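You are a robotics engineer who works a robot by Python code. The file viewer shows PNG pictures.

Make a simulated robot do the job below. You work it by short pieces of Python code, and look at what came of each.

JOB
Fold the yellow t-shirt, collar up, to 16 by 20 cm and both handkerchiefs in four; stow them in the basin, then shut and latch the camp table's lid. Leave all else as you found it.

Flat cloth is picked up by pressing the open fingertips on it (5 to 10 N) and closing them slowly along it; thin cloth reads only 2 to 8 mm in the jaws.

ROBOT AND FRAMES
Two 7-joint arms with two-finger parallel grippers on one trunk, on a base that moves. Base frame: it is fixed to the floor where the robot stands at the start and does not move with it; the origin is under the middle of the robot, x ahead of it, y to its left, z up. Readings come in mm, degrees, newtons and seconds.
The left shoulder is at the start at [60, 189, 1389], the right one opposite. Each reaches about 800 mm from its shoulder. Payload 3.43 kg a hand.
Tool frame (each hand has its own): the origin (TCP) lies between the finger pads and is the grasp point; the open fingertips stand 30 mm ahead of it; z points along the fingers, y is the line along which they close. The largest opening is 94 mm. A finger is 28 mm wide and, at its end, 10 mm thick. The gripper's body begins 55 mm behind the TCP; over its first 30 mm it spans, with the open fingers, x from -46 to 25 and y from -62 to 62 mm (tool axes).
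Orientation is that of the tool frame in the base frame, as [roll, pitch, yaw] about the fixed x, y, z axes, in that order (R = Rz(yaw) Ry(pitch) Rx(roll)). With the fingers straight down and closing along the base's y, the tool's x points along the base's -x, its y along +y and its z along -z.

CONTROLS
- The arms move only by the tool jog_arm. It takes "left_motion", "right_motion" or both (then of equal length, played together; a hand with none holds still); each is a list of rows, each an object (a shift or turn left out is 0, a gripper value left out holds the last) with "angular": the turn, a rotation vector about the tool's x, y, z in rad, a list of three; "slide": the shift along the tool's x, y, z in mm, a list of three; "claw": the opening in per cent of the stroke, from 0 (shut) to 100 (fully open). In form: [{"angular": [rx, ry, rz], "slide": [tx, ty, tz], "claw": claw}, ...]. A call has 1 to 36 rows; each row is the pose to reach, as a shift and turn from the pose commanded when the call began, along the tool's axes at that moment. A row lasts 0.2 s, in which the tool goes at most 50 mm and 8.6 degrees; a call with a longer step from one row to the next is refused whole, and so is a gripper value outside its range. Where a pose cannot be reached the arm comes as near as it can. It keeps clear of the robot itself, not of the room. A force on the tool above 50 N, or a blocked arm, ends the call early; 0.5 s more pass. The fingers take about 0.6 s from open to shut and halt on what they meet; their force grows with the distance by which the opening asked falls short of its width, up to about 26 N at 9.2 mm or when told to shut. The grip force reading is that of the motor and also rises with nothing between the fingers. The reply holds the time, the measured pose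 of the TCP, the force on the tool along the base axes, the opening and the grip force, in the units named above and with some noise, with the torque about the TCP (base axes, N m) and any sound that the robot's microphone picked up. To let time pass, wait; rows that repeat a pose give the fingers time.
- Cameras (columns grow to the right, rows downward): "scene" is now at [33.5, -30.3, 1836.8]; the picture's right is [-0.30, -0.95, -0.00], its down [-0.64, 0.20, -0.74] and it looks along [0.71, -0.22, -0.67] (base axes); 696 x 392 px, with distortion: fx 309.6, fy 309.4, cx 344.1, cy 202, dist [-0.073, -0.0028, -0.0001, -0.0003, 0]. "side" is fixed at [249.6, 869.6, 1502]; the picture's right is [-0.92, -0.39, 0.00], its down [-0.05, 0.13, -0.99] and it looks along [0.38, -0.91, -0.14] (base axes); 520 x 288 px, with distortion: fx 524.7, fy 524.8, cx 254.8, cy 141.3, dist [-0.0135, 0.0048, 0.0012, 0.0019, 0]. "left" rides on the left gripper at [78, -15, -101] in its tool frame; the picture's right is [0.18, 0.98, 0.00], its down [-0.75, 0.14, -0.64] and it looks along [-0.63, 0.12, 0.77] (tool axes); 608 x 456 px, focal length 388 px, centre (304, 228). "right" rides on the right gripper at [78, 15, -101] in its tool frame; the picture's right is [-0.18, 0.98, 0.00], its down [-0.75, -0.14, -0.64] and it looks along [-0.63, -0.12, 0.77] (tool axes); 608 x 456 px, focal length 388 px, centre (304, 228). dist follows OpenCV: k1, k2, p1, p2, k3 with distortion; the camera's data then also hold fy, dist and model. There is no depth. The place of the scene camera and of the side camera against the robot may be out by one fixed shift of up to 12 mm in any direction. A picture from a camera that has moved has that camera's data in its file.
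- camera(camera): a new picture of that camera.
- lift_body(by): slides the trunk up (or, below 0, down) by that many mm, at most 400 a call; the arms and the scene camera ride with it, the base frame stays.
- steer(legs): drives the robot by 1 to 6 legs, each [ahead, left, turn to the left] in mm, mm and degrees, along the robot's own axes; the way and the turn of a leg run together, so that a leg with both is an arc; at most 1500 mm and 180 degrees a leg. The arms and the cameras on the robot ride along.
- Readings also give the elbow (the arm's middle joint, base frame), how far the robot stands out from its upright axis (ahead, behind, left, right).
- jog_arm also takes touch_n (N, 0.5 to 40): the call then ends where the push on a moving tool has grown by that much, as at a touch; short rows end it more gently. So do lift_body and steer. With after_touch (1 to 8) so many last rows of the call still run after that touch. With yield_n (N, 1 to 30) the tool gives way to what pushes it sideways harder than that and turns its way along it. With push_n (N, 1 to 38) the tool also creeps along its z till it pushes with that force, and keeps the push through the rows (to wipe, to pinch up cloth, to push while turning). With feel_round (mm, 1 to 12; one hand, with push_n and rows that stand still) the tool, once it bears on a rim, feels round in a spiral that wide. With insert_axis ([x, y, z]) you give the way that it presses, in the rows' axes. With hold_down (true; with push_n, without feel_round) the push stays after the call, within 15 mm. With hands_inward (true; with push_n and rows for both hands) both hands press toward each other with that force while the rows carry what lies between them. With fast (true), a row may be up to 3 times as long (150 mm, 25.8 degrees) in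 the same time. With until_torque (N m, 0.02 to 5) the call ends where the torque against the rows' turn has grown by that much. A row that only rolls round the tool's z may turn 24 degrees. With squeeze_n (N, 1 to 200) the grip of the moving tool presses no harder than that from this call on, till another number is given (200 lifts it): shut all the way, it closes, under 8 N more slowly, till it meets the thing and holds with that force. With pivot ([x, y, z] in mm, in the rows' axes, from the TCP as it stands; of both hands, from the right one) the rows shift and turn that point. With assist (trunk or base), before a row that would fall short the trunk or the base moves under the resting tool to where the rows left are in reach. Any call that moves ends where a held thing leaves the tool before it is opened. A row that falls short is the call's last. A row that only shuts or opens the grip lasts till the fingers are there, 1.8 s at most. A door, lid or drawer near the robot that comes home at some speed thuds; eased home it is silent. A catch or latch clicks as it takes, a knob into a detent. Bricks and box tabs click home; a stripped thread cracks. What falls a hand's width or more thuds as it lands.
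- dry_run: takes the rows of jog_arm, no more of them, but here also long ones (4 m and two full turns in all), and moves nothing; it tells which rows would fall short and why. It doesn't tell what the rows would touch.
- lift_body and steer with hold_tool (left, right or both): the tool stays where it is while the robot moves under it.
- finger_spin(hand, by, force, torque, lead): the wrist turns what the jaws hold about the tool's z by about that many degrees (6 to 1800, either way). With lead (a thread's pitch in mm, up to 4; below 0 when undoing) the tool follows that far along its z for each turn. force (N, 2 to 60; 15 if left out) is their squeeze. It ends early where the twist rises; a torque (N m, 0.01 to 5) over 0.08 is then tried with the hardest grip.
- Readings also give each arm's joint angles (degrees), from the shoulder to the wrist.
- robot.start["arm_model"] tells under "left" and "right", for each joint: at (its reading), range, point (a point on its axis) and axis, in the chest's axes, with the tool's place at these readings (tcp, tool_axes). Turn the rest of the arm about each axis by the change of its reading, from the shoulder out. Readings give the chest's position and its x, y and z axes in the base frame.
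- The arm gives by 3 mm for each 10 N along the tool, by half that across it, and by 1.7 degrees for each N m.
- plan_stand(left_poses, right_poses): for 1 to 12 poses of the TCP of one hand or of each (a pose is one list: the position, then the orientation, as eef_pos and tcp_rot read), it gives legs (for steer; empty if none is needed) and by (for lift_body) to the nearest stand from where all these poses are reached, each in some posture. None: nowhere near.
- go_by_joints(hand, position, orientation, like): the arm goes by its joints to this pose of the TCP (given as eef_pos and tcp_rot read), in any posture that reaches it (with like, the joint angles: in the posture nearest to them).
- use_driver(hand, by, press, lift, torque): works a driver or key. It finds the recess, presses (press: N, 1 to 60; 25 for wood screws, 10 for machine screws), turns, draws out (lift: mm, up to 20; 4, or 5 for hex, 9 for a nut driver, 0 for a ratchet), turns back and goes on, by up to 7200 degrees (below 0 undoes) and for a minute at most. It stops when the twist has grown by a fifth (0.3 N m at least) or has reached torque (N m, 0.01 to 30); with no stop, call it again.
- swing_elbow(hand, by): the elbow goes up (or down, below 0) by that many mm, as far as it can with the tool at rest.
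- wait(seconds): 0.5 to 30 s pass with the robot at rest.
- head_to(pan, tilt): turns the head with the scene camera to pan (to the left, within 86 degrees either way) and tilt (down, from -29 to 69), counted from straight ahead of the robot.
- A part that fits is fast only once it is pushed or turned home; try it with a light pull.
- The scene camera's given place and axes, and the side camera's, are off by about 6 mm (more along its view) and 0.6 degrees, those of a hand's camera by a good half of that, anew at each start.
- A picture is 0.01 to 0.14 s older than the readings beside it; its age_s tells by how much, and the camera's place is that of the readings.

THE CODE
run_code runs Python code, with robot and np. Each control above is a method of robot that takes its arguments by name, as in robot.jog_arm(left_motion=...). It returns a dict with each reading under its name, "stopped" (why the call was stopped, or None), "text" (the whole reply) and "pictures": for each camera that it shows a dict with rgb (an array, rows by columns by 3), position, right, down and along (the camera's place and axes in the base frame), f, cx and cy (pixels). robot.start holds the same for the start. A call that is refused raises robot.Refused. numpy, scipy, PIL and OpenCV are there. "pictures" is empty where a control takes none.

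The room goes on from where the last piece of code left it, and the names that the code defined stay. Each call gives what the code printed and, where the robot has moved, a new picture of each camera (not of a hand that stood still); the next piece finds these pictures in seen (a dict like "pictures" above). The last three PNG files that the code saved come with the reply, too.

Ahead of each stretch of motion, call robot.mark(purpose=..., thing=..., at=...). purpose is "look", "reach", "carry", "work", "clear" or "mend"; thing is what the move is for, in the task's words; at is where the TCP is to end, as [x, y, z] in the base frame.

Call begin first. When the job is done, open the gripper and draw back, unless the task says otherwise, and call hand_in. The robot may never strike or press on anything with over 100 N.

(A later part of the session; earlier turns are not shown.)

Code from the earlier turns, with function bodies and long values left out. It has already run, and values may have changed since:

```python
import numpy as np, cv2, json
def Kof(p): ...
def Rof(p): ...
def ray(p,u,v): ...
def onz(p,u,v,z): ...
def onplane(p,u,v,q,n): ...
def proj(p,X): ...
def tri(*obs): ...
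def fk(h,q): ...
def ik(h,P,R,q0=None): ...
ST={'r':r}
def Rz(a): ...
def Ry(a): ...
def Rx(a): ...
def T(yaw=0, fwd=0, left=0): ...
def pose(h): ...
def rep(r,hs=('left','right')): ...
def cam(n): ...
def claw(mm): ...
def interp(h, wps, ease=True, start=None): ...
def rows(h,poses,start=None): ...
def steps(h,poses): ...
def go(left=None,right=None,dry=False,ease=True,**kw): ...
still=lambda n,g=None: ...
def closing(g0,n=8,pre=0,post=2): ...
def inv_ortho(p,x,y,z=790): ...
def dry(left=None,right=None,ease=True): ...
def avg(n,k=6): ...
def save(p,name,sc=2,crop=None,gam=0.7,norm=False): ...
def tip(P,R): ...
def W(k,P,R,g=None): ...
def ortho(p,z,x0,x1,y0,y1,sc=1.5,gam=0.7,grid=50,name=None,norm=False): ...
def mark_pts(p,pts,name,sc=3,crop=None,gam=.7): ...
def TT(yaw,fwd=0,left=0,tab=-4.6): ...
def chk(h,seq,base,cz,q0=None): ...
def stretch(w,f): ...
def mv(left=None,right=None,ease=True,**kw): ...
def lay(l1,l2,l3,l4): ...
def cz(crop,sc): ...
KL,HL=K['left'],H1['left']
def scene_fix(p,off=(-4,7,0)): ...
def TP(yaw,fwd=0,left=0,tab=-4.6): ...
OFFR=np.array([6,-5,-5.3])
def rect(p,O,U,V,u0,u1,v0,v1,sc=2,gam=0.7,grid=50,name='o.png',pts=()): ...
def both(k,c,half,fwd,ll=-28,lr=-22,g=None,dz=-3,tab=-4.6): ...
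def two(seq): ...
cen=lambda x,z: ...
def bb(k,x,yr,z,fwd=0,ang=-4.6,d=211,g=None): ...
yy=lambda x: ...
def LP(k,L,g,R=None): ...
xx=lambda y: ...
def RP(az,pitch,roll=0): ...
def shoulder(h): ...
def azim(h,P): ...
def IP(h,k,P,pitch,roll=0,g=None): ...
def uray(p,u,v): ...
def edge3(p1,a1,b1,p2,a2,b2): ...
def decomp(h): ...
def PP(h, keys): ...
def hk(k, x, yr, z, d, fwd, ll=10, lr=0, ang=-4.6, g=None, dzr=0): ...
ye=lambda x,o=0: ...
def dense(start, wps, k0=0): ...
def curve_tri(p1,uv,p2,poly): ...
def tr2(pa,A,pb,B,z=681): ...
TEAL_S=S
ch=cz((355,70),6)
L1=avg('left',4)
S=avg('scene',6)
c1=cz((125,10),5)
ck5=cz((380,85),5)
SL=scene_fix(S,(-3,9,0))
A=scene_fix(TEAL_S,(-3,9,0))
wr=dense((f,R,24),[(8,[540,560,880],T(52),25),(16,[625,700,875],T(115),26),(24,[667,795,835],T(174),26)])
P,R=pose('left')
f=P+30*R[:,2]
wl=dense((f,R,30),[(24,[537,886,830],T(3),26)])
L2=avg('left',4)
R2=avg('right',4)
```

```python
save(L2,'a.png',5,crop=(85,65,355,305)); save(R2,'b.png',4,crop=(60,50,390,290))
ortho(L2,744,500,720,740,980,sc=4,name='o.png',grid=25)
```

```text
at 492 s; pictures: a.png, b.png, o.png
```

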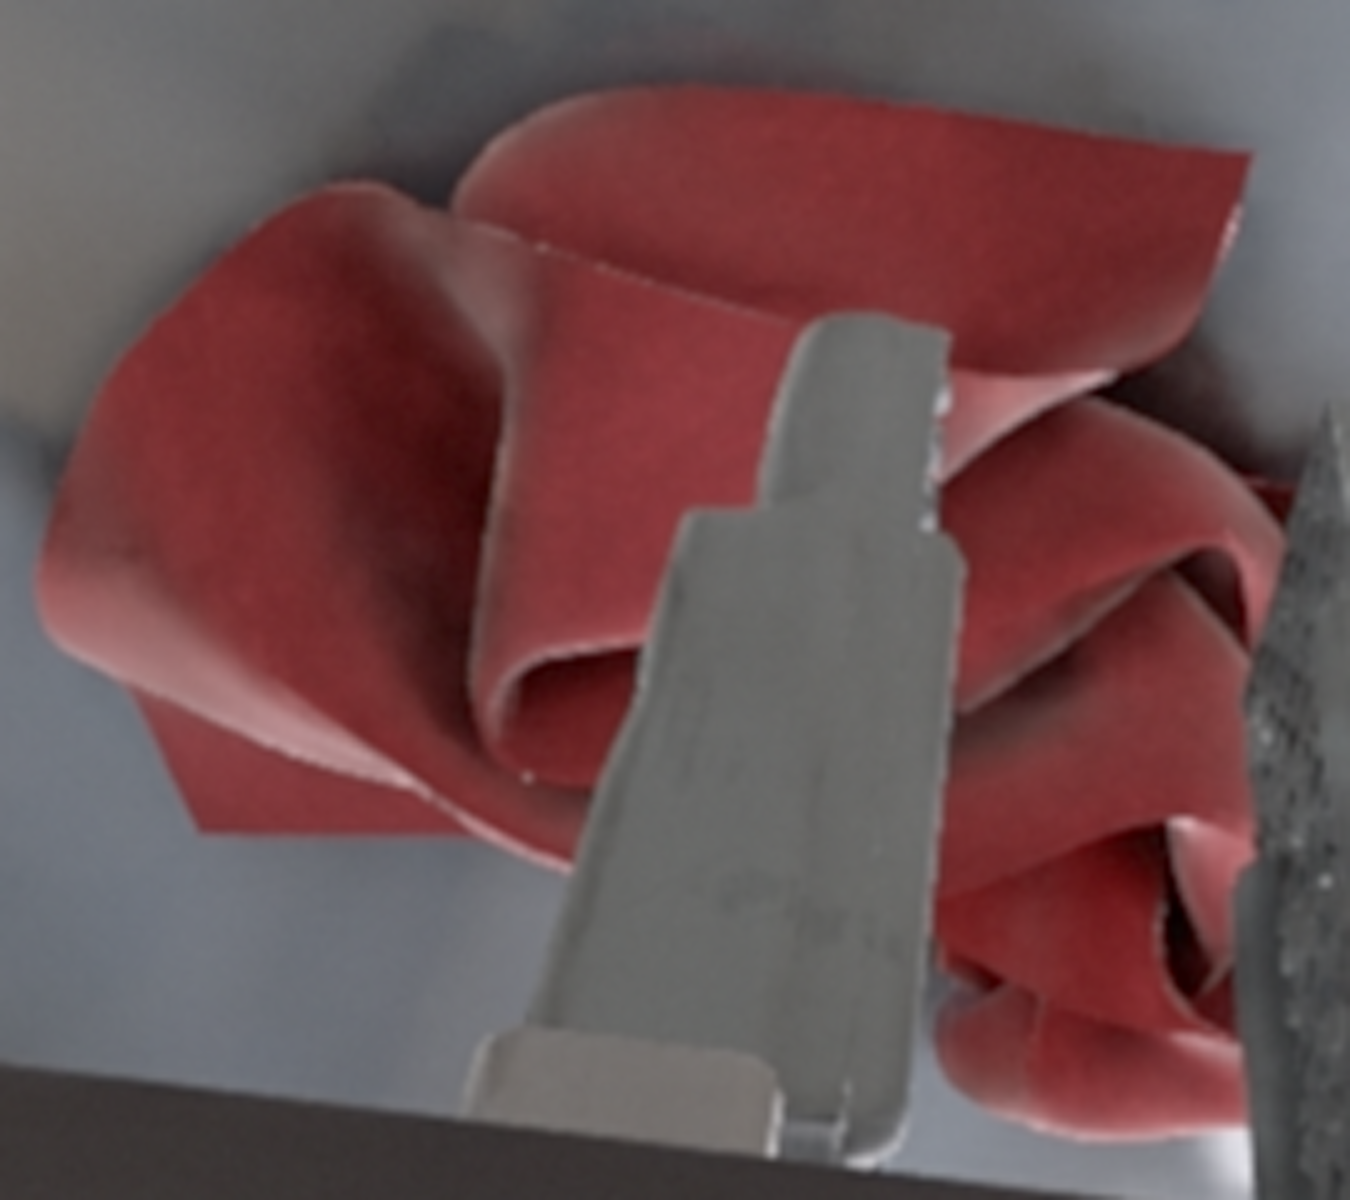

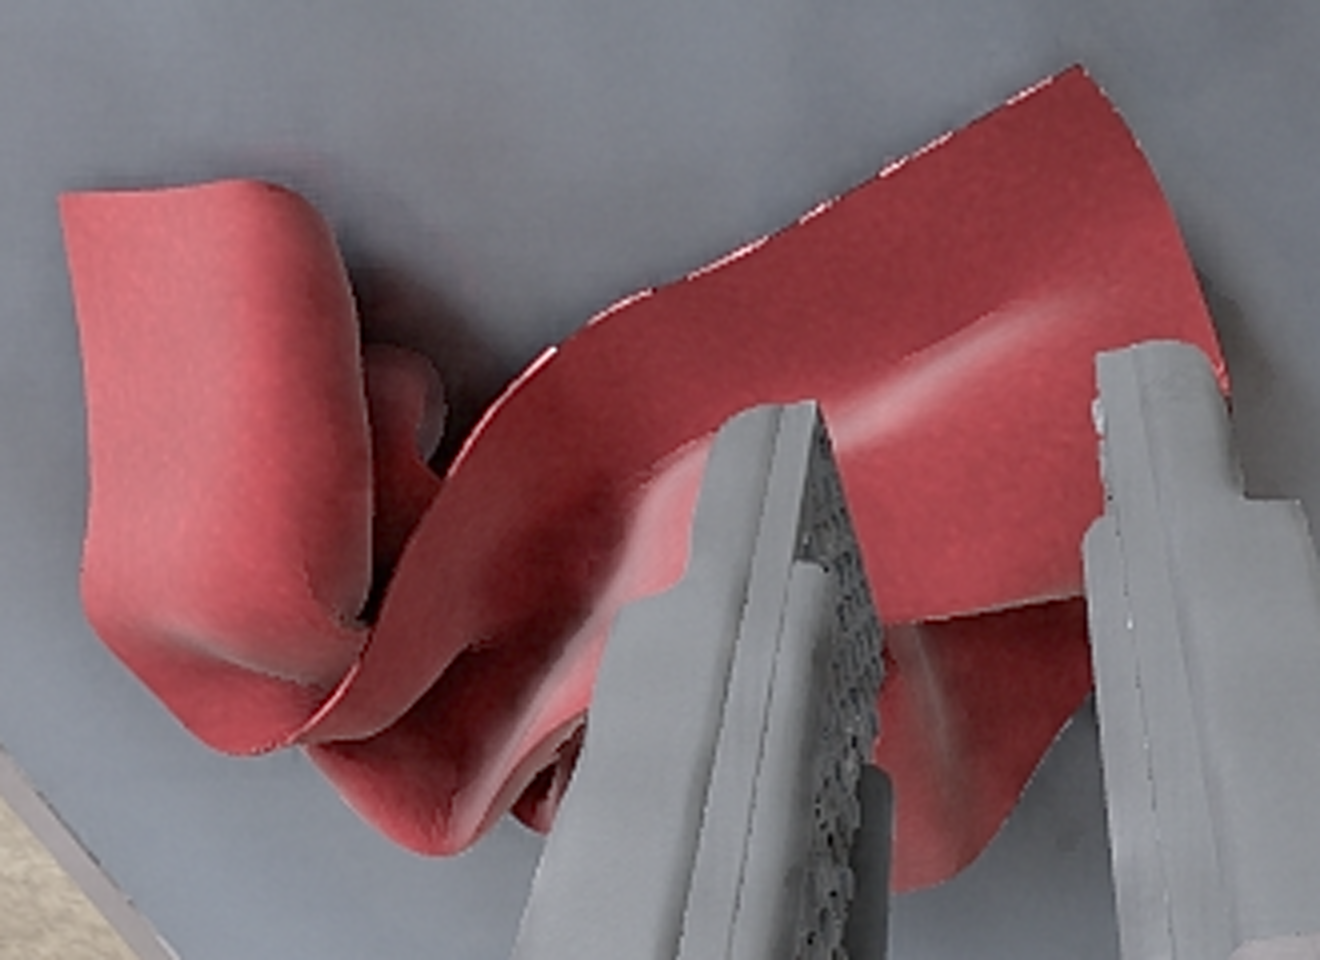

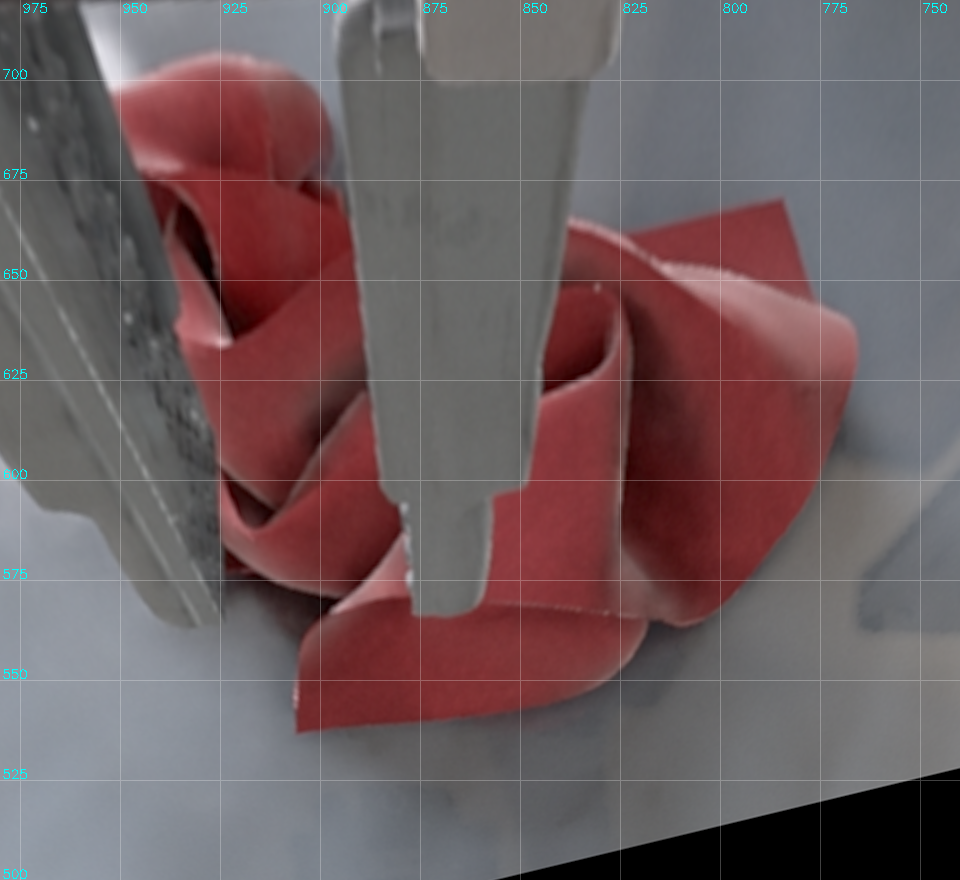

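```python
ortho(R2,739,500,720,740,980,sc=4,name='o2.png',grid=25)
```

```text
at 492 s; pictures: o2.png
```

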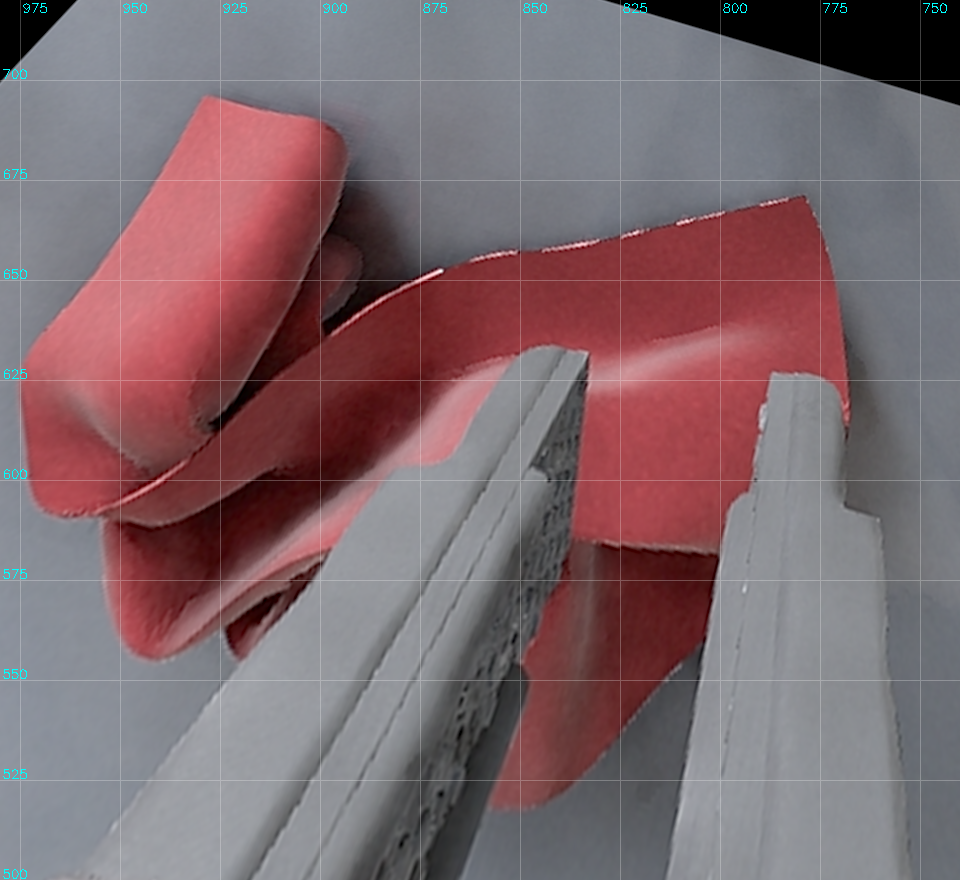

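```python
c2=cz((85,65),5)
def shifted(p,d):
    q=dict(p); q['position']=np.array(p['position'],float)+d; return q
p1=onz(L2,*c2(1253,153),744); print('P1',p1,'P5',onz(L2,*c2(198,833),746), onz(R2,*cz((60,50),4)(1080,65),741))
L1s=shifted(L1,p1-onz(L1,*c1(1124,175),744)); KLs=shifted(KL,p1-onz(KL,*ck5(890,147),744)); HLs=shifted(HL,p1-onz(HL,*ch(915,185),744))
print(L1s['position']-L1['position'],KLs['position']-KL['position'])
print('apex',tri((L2,*c2(1115,375)),(L1s,*c1(1000,342)),(KLs,*ck5(822,290))))
print('E1',tri((L2,*c2(1190,335)),(L1s,*c1(1070,312)),(KLs,*ck5(858,275))))
print('P2',tri((L1s,*c1(1249,474)),(KLs,*ck5(954,325))))
print('P5',tri((L1s,*c1(113,727)),(L2,*c2(198,833))))
poly=[ck5(*a) for a in [(440,188),(520,208),(600,226),(700,252),(760,273),(822,290)]]
for a in [(1020,378),(960,370),(790,325),(700,297),(600,267)]:
    print(a,curve_tri(L2,c2(*a),KLs,poly))
poly=[ck5(*a) for a in [(480,143),(540,122),(600,118),(700,124),(800,137),(890,147)]]
for a in [(1100,135),(950,110),(800,90),(650,87)]:
    print('side',a,curve_tri(L2,c2(*a),KLs,poly))
```

```text
P1 [536.6 906.  744. ] P5 [668.3 785.  746. ] [671.5 778.6 741. ]
[1.7 4.1 0. ] [-20.2   0.7   0. ]
apex (array([557.8, 894.3, 764.2]), [0.9, 1.0, 1.6])
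E1 (array([553.3, 902.2, 760.6]), [1.2, 2.0, 3.1])
P2 (array([570.5, 943.5, 742.9]), [0.1, 0.1])
P5 (array([671.2, 784. , 743.3]), [0.2, 0.2])
(1020, 378) (array([556.3, 884.1, 770.8]), np.float64(0.0))
(960, 370) (array([553.7, 877.4, 776.9]), np.float64(0.0))
(790, 325) (array([550. , 860. , 782.4]), np.float64(0.0))
(700, 297) (array([548.6, 851.1, 783.5]), np.float64(0.0))
(600, 267) (array([548.1, 841.4, 782.8]), np.float64(0.0))
side (1100, 135) (array([574.9, 897.4, 646.1]), np.float64(0.0))
side (950, 110) (array([558.9, 872.3, 693.3]), np.float64(0.0))
side (800, 90) (array([550. , 853.8, 721.9]), np.float64(0.0))
side (650, 87) (array([548.6, 837.9, 735.4]), np.float64(0.0))
at 492 s; pictures: none, as the robot has not moved
```

```python
robot.mark(purpose='reach',thing='red handkerchief',at=[542,886,780])
P,R=pose('right'); wr=dense((P+30*R[:,2],R,25),[(6,[662.5,796,775],T(187),26),(10,[662,796,746],T(188),26)])
P,R=pose('left'); wl=dense((P+30*R[:,2],R,26),[(6,[533,886,768],T(3),26),(10,[542,886,751],T(3),26)])
if dry(wl,wr,False): go(wl,wr,ease=False)
L3=avg('left',4); R3=avg('right',4)
save(L3,'a.png',3,crop=(120,0,480,280)); save(R3,'b.png',3,crop=(120,0,480,280))
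```

```text
t 494.4 stopped None base [141.8, 785.3, -0.2] chestz 1231.2
  left [541.8, 886.1, 781.1] [-179.8, 0.3, -177.1] F [0.0, 0.1, 0.2] gap 26.7 0.1 q [-13.6, 68.2, 21.1, 90.3, -13.4, -0.2, 30.0]
  right [661.5, 796.2, 775.1] [-179.5, 0.1, 7.6] F [0.2, 0.3, 0.2] gap 24.5 0.0 q [-24.2, 86.2, 15.7, 40.6, 0.8, 37.2, -164.1]
  >> left joints allow a turn about the tool's z of: [350.0, -320.0]
  >> right joints allow a turn about the tool's z of: [330.0, 0.0]
  >> stops so far: 1, the hardest at 53 N
at 494 s; pictures: scene, right, left, side, a.png, b.png
```

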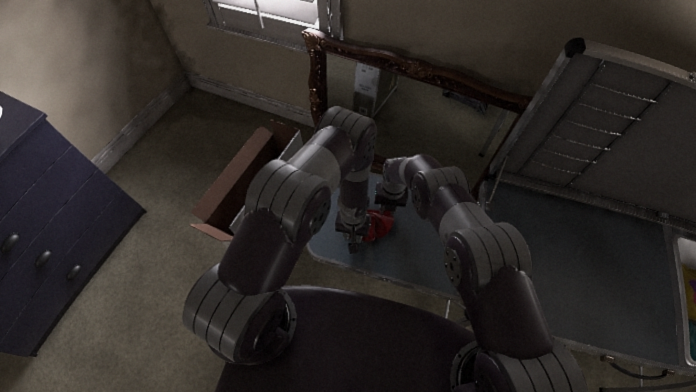

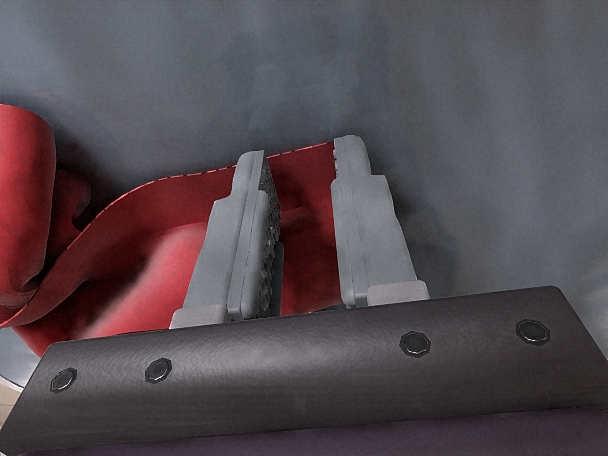

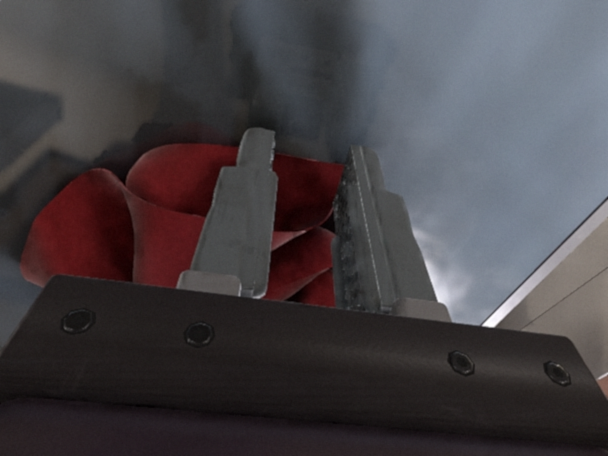

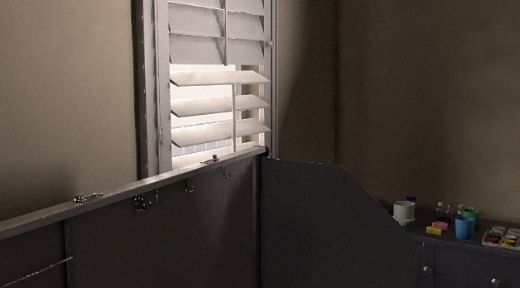

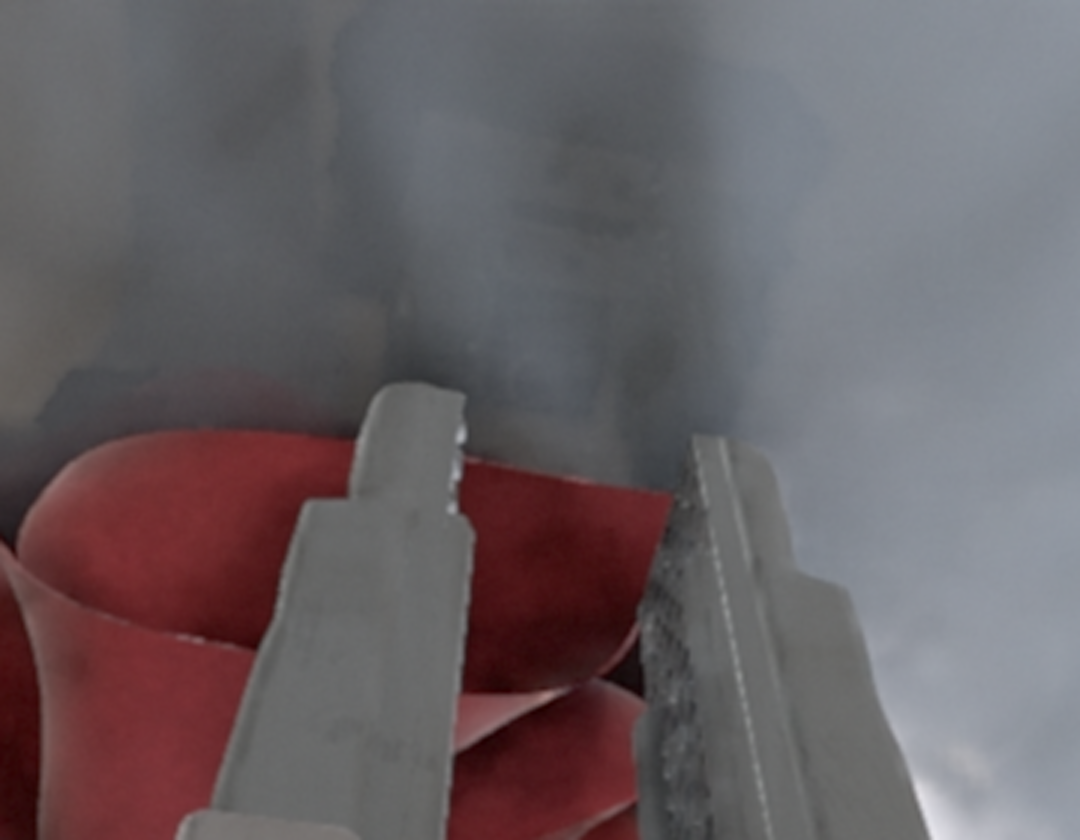

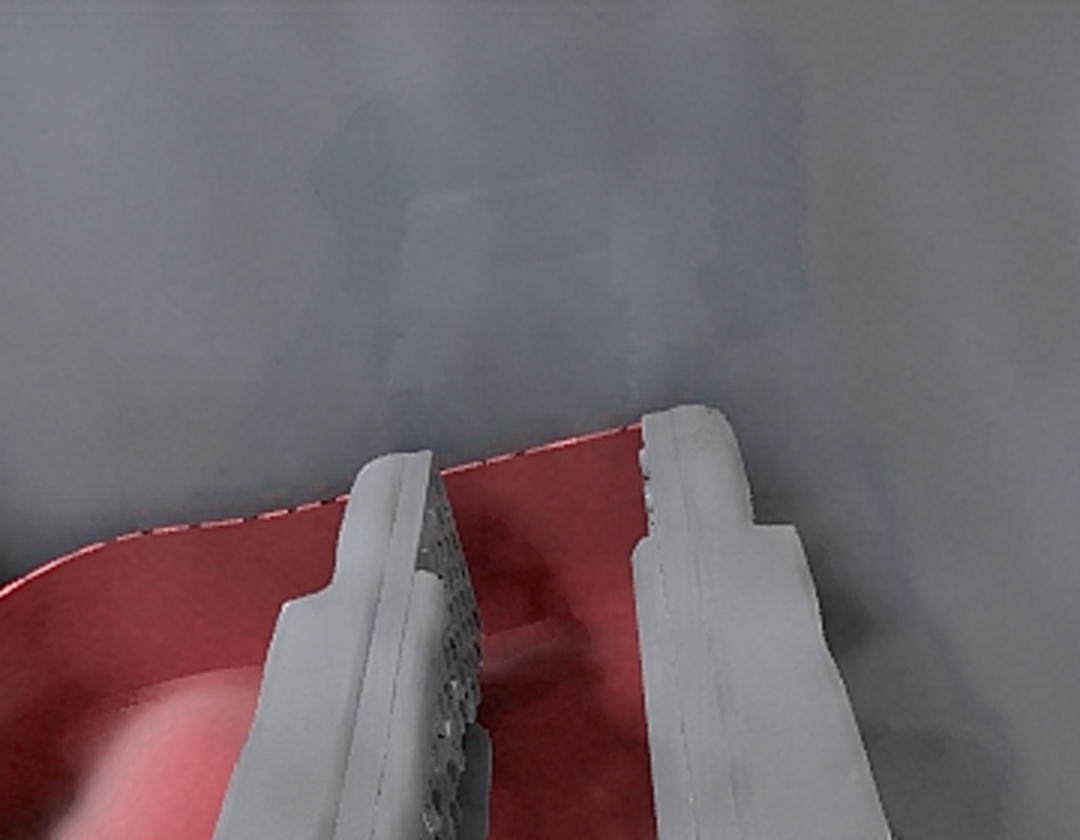

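```python
robot.mark(purpose='reach',thing='red handkerchief',at=[542,886,772])
r=rep(robot.jog_arm(left_motion=closing(26,8,7,2),right_motion=closing(25,8,7,2),push_n=6,squeeze_n=20))
L4=avg('left',4); R4=avg('right',4)
save(L4,'a.png',3,crop=(120,0,480,280)); save(R4,'b.png',3,crop=(120,0,480,280))
```

```text
t 499.1 stopped None base [141.8, 785.3, -0.2] chestz 1231.1
  left [542.6, 885.5, 772.7] [-179.6, 0.7, -177.0] F [0.3, -0.5, 8.5] gap 0.0 15.2 q [-13.6, 70.1, 20.8, 89.0, -13.1, -0.7, 29.7]
  right [662.2, 796.6, 767.4] [-179.9, 0.2, 8.1] F [-0.1, -0.3, 4.1] gap 0.0 20.4 q [-24.4, 89.3, 14.0, 38.1, 0.2, 38.7, -164.0]
  >> left joints allow a turn about the tool's z of: [350.0, -320.0]
  >> right joints allow a turn about the tool's z of: [330.0, 0.0]
  >> stops so far: 1, the hardest at 53 N
at 499 s; pictures: scene, right, left, side, a.png, b.png
```

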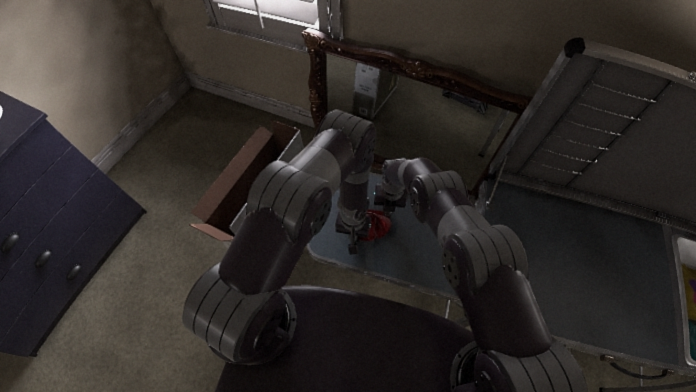

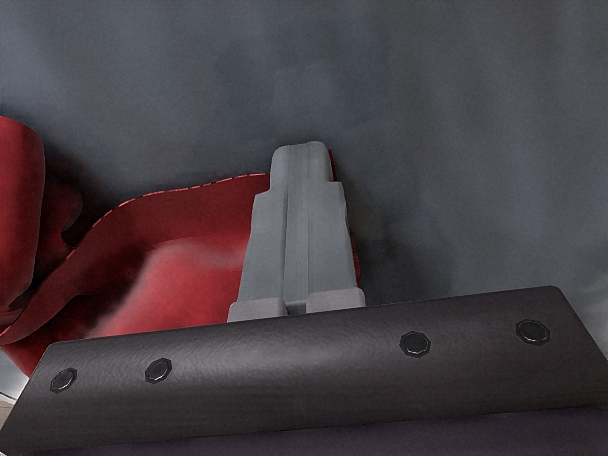

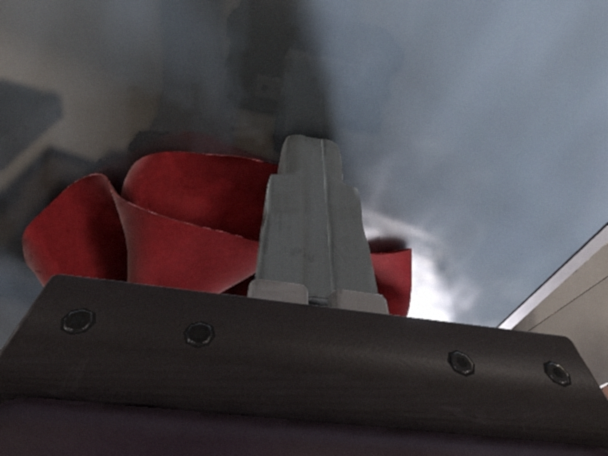

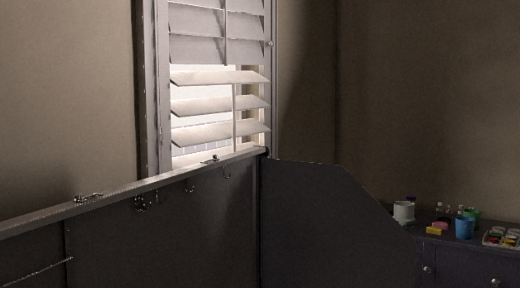

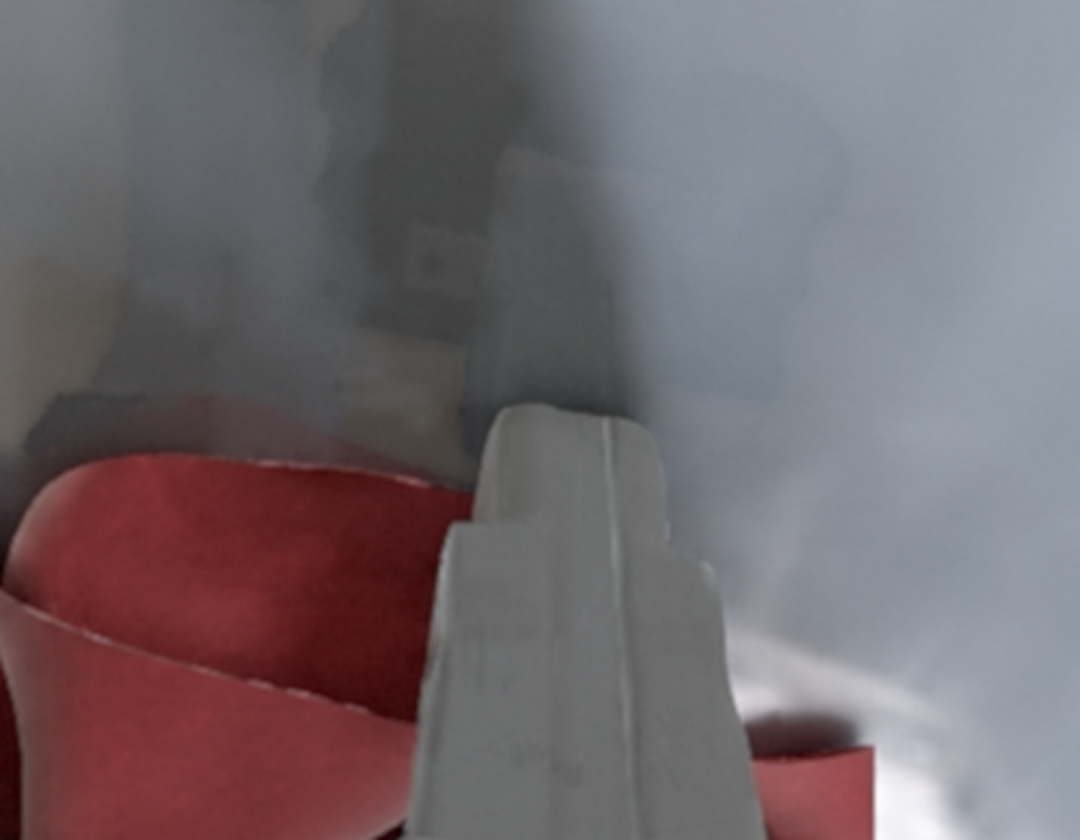

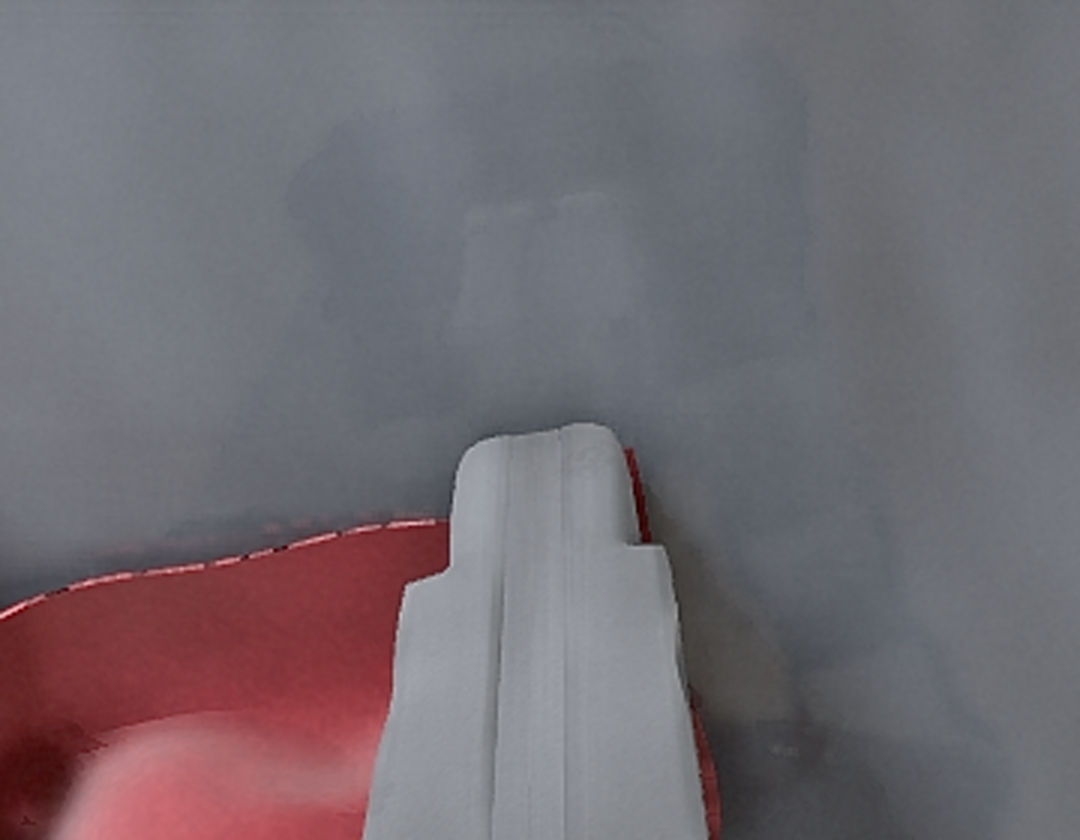

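```python
robot.mark(purpose='carry',thing='red handkerchief',at=[542,886,803])
P,R=pose('right'); f=P+30*R[:,2]; wr=dense((f,R,0),[(5,f+[0,-2,30],T(184),0)])
P,R=pose('left'); f=P+30*R[:,2]; wl=dense((f,R,0),[(5,f+[-3,1,30],T(0),0)])
if dry(wl,wr,False): go(wl,wr,ease=False)
L4=avg('left',4); R4=avg('right',4)
save(L4,'a.png',3,crop=(120,0,480,280)); save(R4,'b.png',3,crop=(120,0,480,280))
```

```text
t 500.6 stopped None base [141.8, 785.3, -0.2] chestz 1231.3
  left [540.0, 886.3, 800.1] [179.7, -0.1, -180.0] F [0.4, 0.0, -0.1] gap 0.0 15.2 q [-13.9, 64.4, 21.8, 92.8, -13.9, 1.1, 27.8]
  right [661.5, 794.4, 795.7] [-179.8, -0.2, 3.8] F [-0.2, -0.1, 0.4] gap 0.0 20.7 q [-24.2, 80.8, 17.8, 44.8, 0.1, 36.1, -159.8]
  >> left joints allow a turn about the tool's z of: [350.0, -320.0]
  >> right joints allow a turn about the tool's z of: [330.0, -10.0]
  >> stops so far: 1, the hardest at 53 N
at 501 s; pictures: scene, right, left, side, a.png, b.png
```

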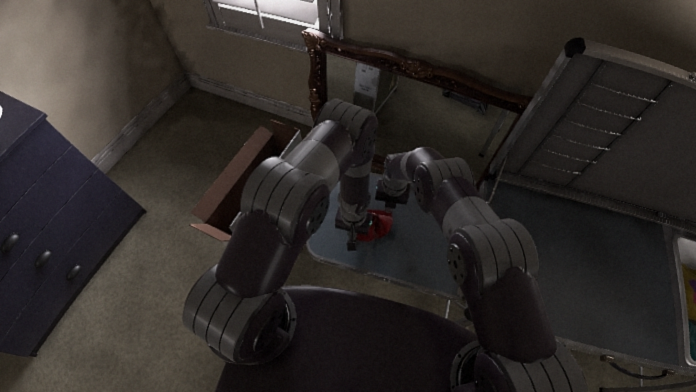

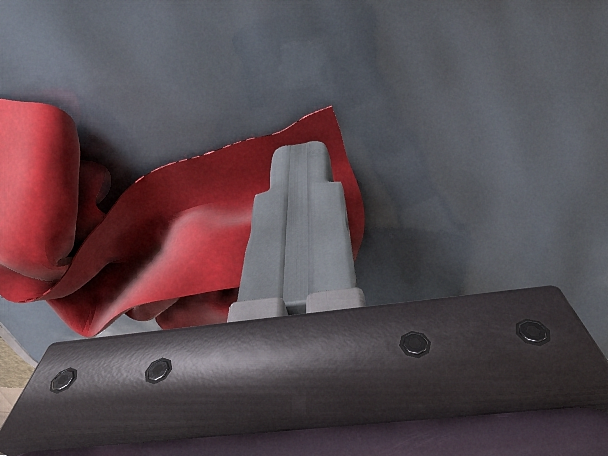

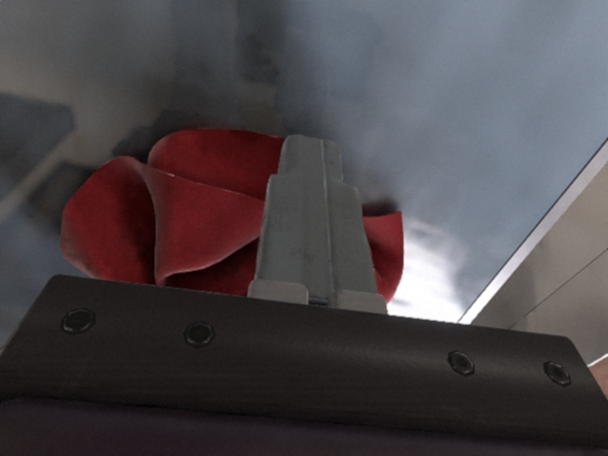

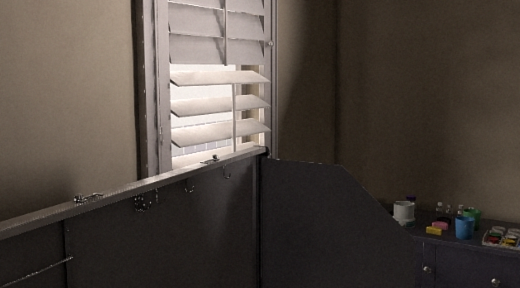

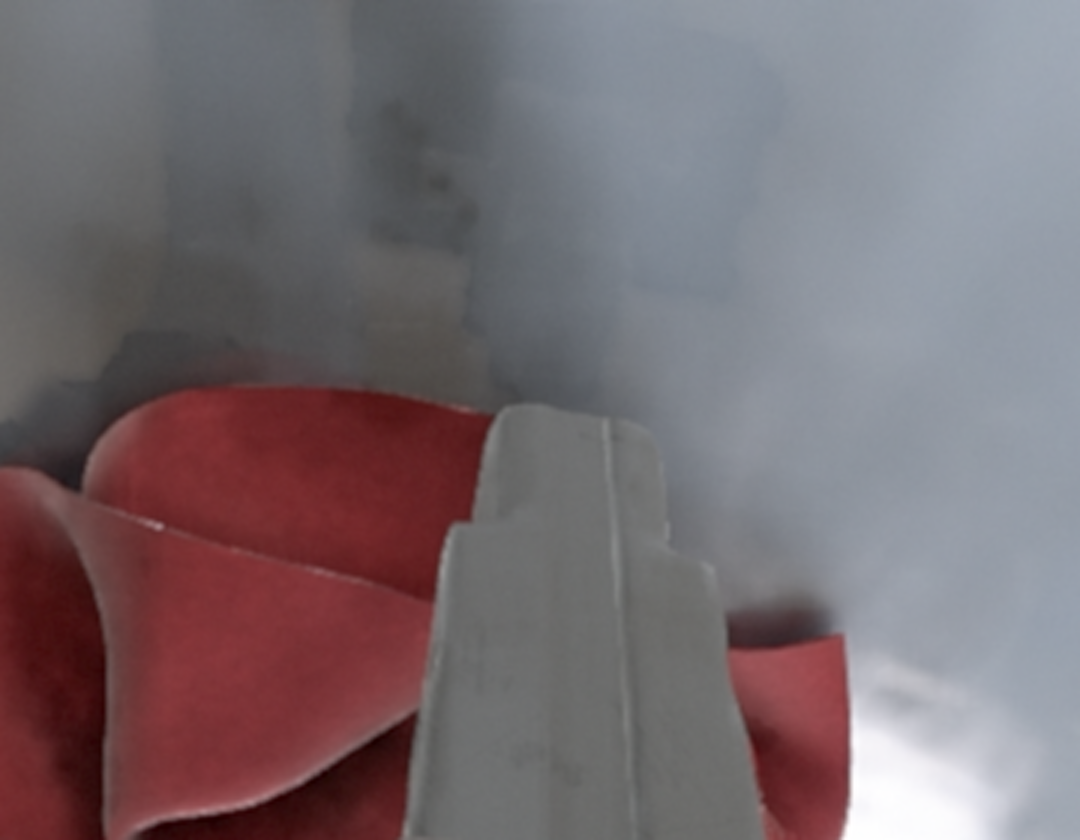

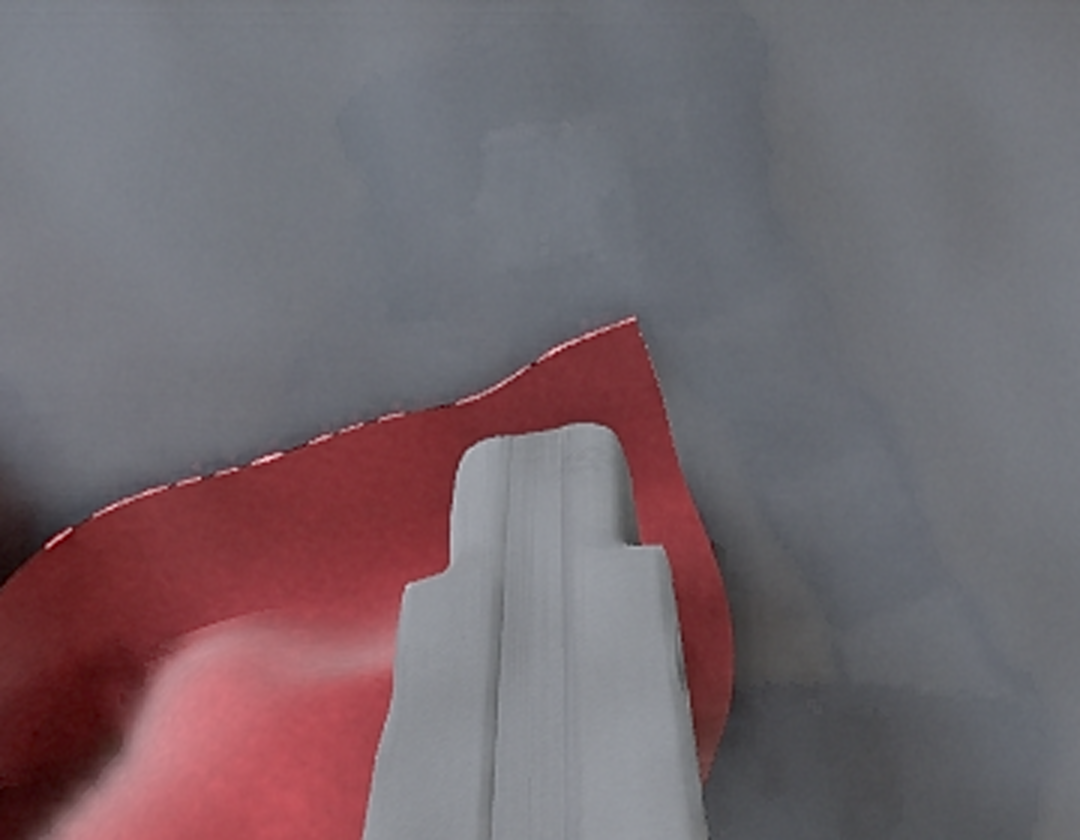

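```python
ortho(L4,744,500,720,740,980,sc=4,name='o.png',grid=25)
ortho(R4,739,500,720,740,980,sc=4,name='o2.png',grid=25)
cr=cz((60,50),4)
S=avg('scene',6)
R2s=shifted(R2,-OFFR*np.array([0.2,1,1]))
save(HL,'b.png',6,crop=(400,150,540,260))
print(R2['position'],R3['position'],R4['position'])
```

```text
[742.7 773.5 965.9] [740.2 790.9 875.7] [739.1 784.2 896.6]
at 501 s; pictures: o.png, o2.png, b.png
```

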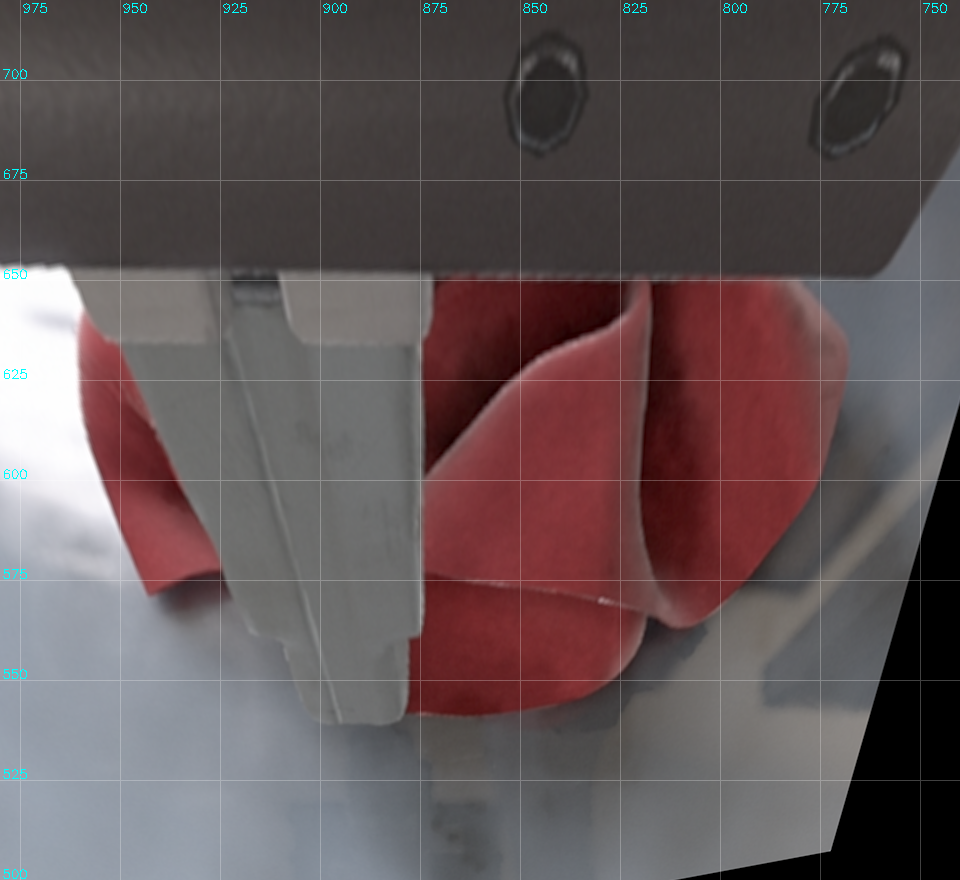

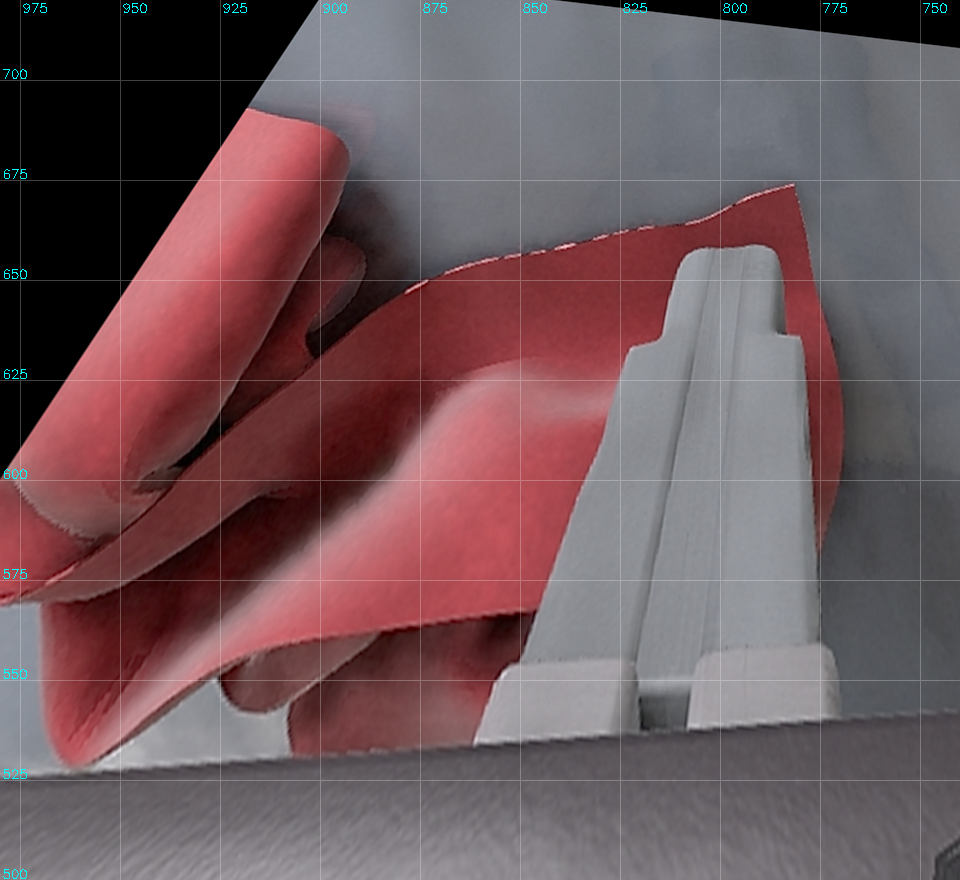

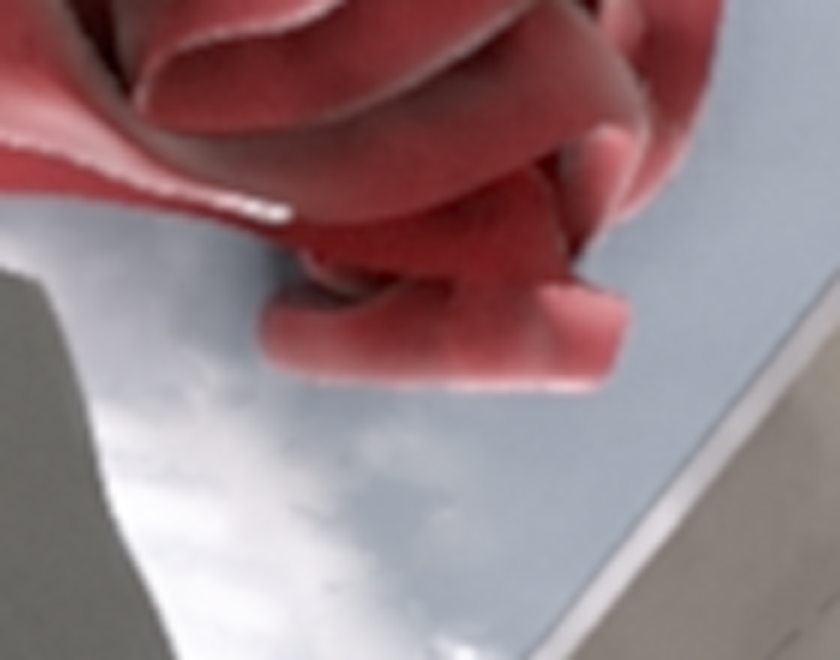

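```python
robot.mark(purpose='mend',thing='red handkerchief',at=[647,795,776])
P,R=pose('right'); f=P+30*R[:,2]
wr=dense((f,R,0),[(3,[660,792,786],T(168),12),(9,[652,793,792],T(122),32),(15,[647,795.4,782],T(82),36),(20,[646.7,795.4,746],T(82),36)])
P,R=pose('left'); f=P+30*R[:,2]
wl=dense((f,R,0),[(4,[525,905,810],T(-5),10),(14,[500,960,860],RP(-20,14,0),40),(20,[500,962,862],RP(-22,18,0),40)])
if dry(wl,wr,False): go(wl,wr,ease=False)
L5=avg('left',4); R5=avg('right',4)
save(L5,'a.png',2); save(R5,'b.png',3,crop=(120,0,480,280))
```

```text
t 505.1 stopped None base [141.8, 785.3, -0.2] chestz 1227.5
  left [490.7, 966.5, 890.8] [-179.8, 18.0, 158.1] F [0.0, 0.6, 0.1] gap 40.0 0.0 q [5.7, 16.4, 68.8, 97.8, -24.1, -20.8, -3.7]
  right [646.8, 795.2, 775.7] [179.9, 0.1, -98.0] F [0.1, -0.1, 0.5] gap 35.0 0.0 q [-24.9, 81.7, 18.6, 46.2, 0.3, 33.5, -57.4]
  >> left joints allow a turn about the tool's z of: [200.0, -180.0]
  >> right joints allow a turn about the tool's z of: [230.0, -110.0]
  >> stops so far: 1, the hardest at 53 N
at 505 s; pictures: scene, right, left, side, a.png, b.png
```

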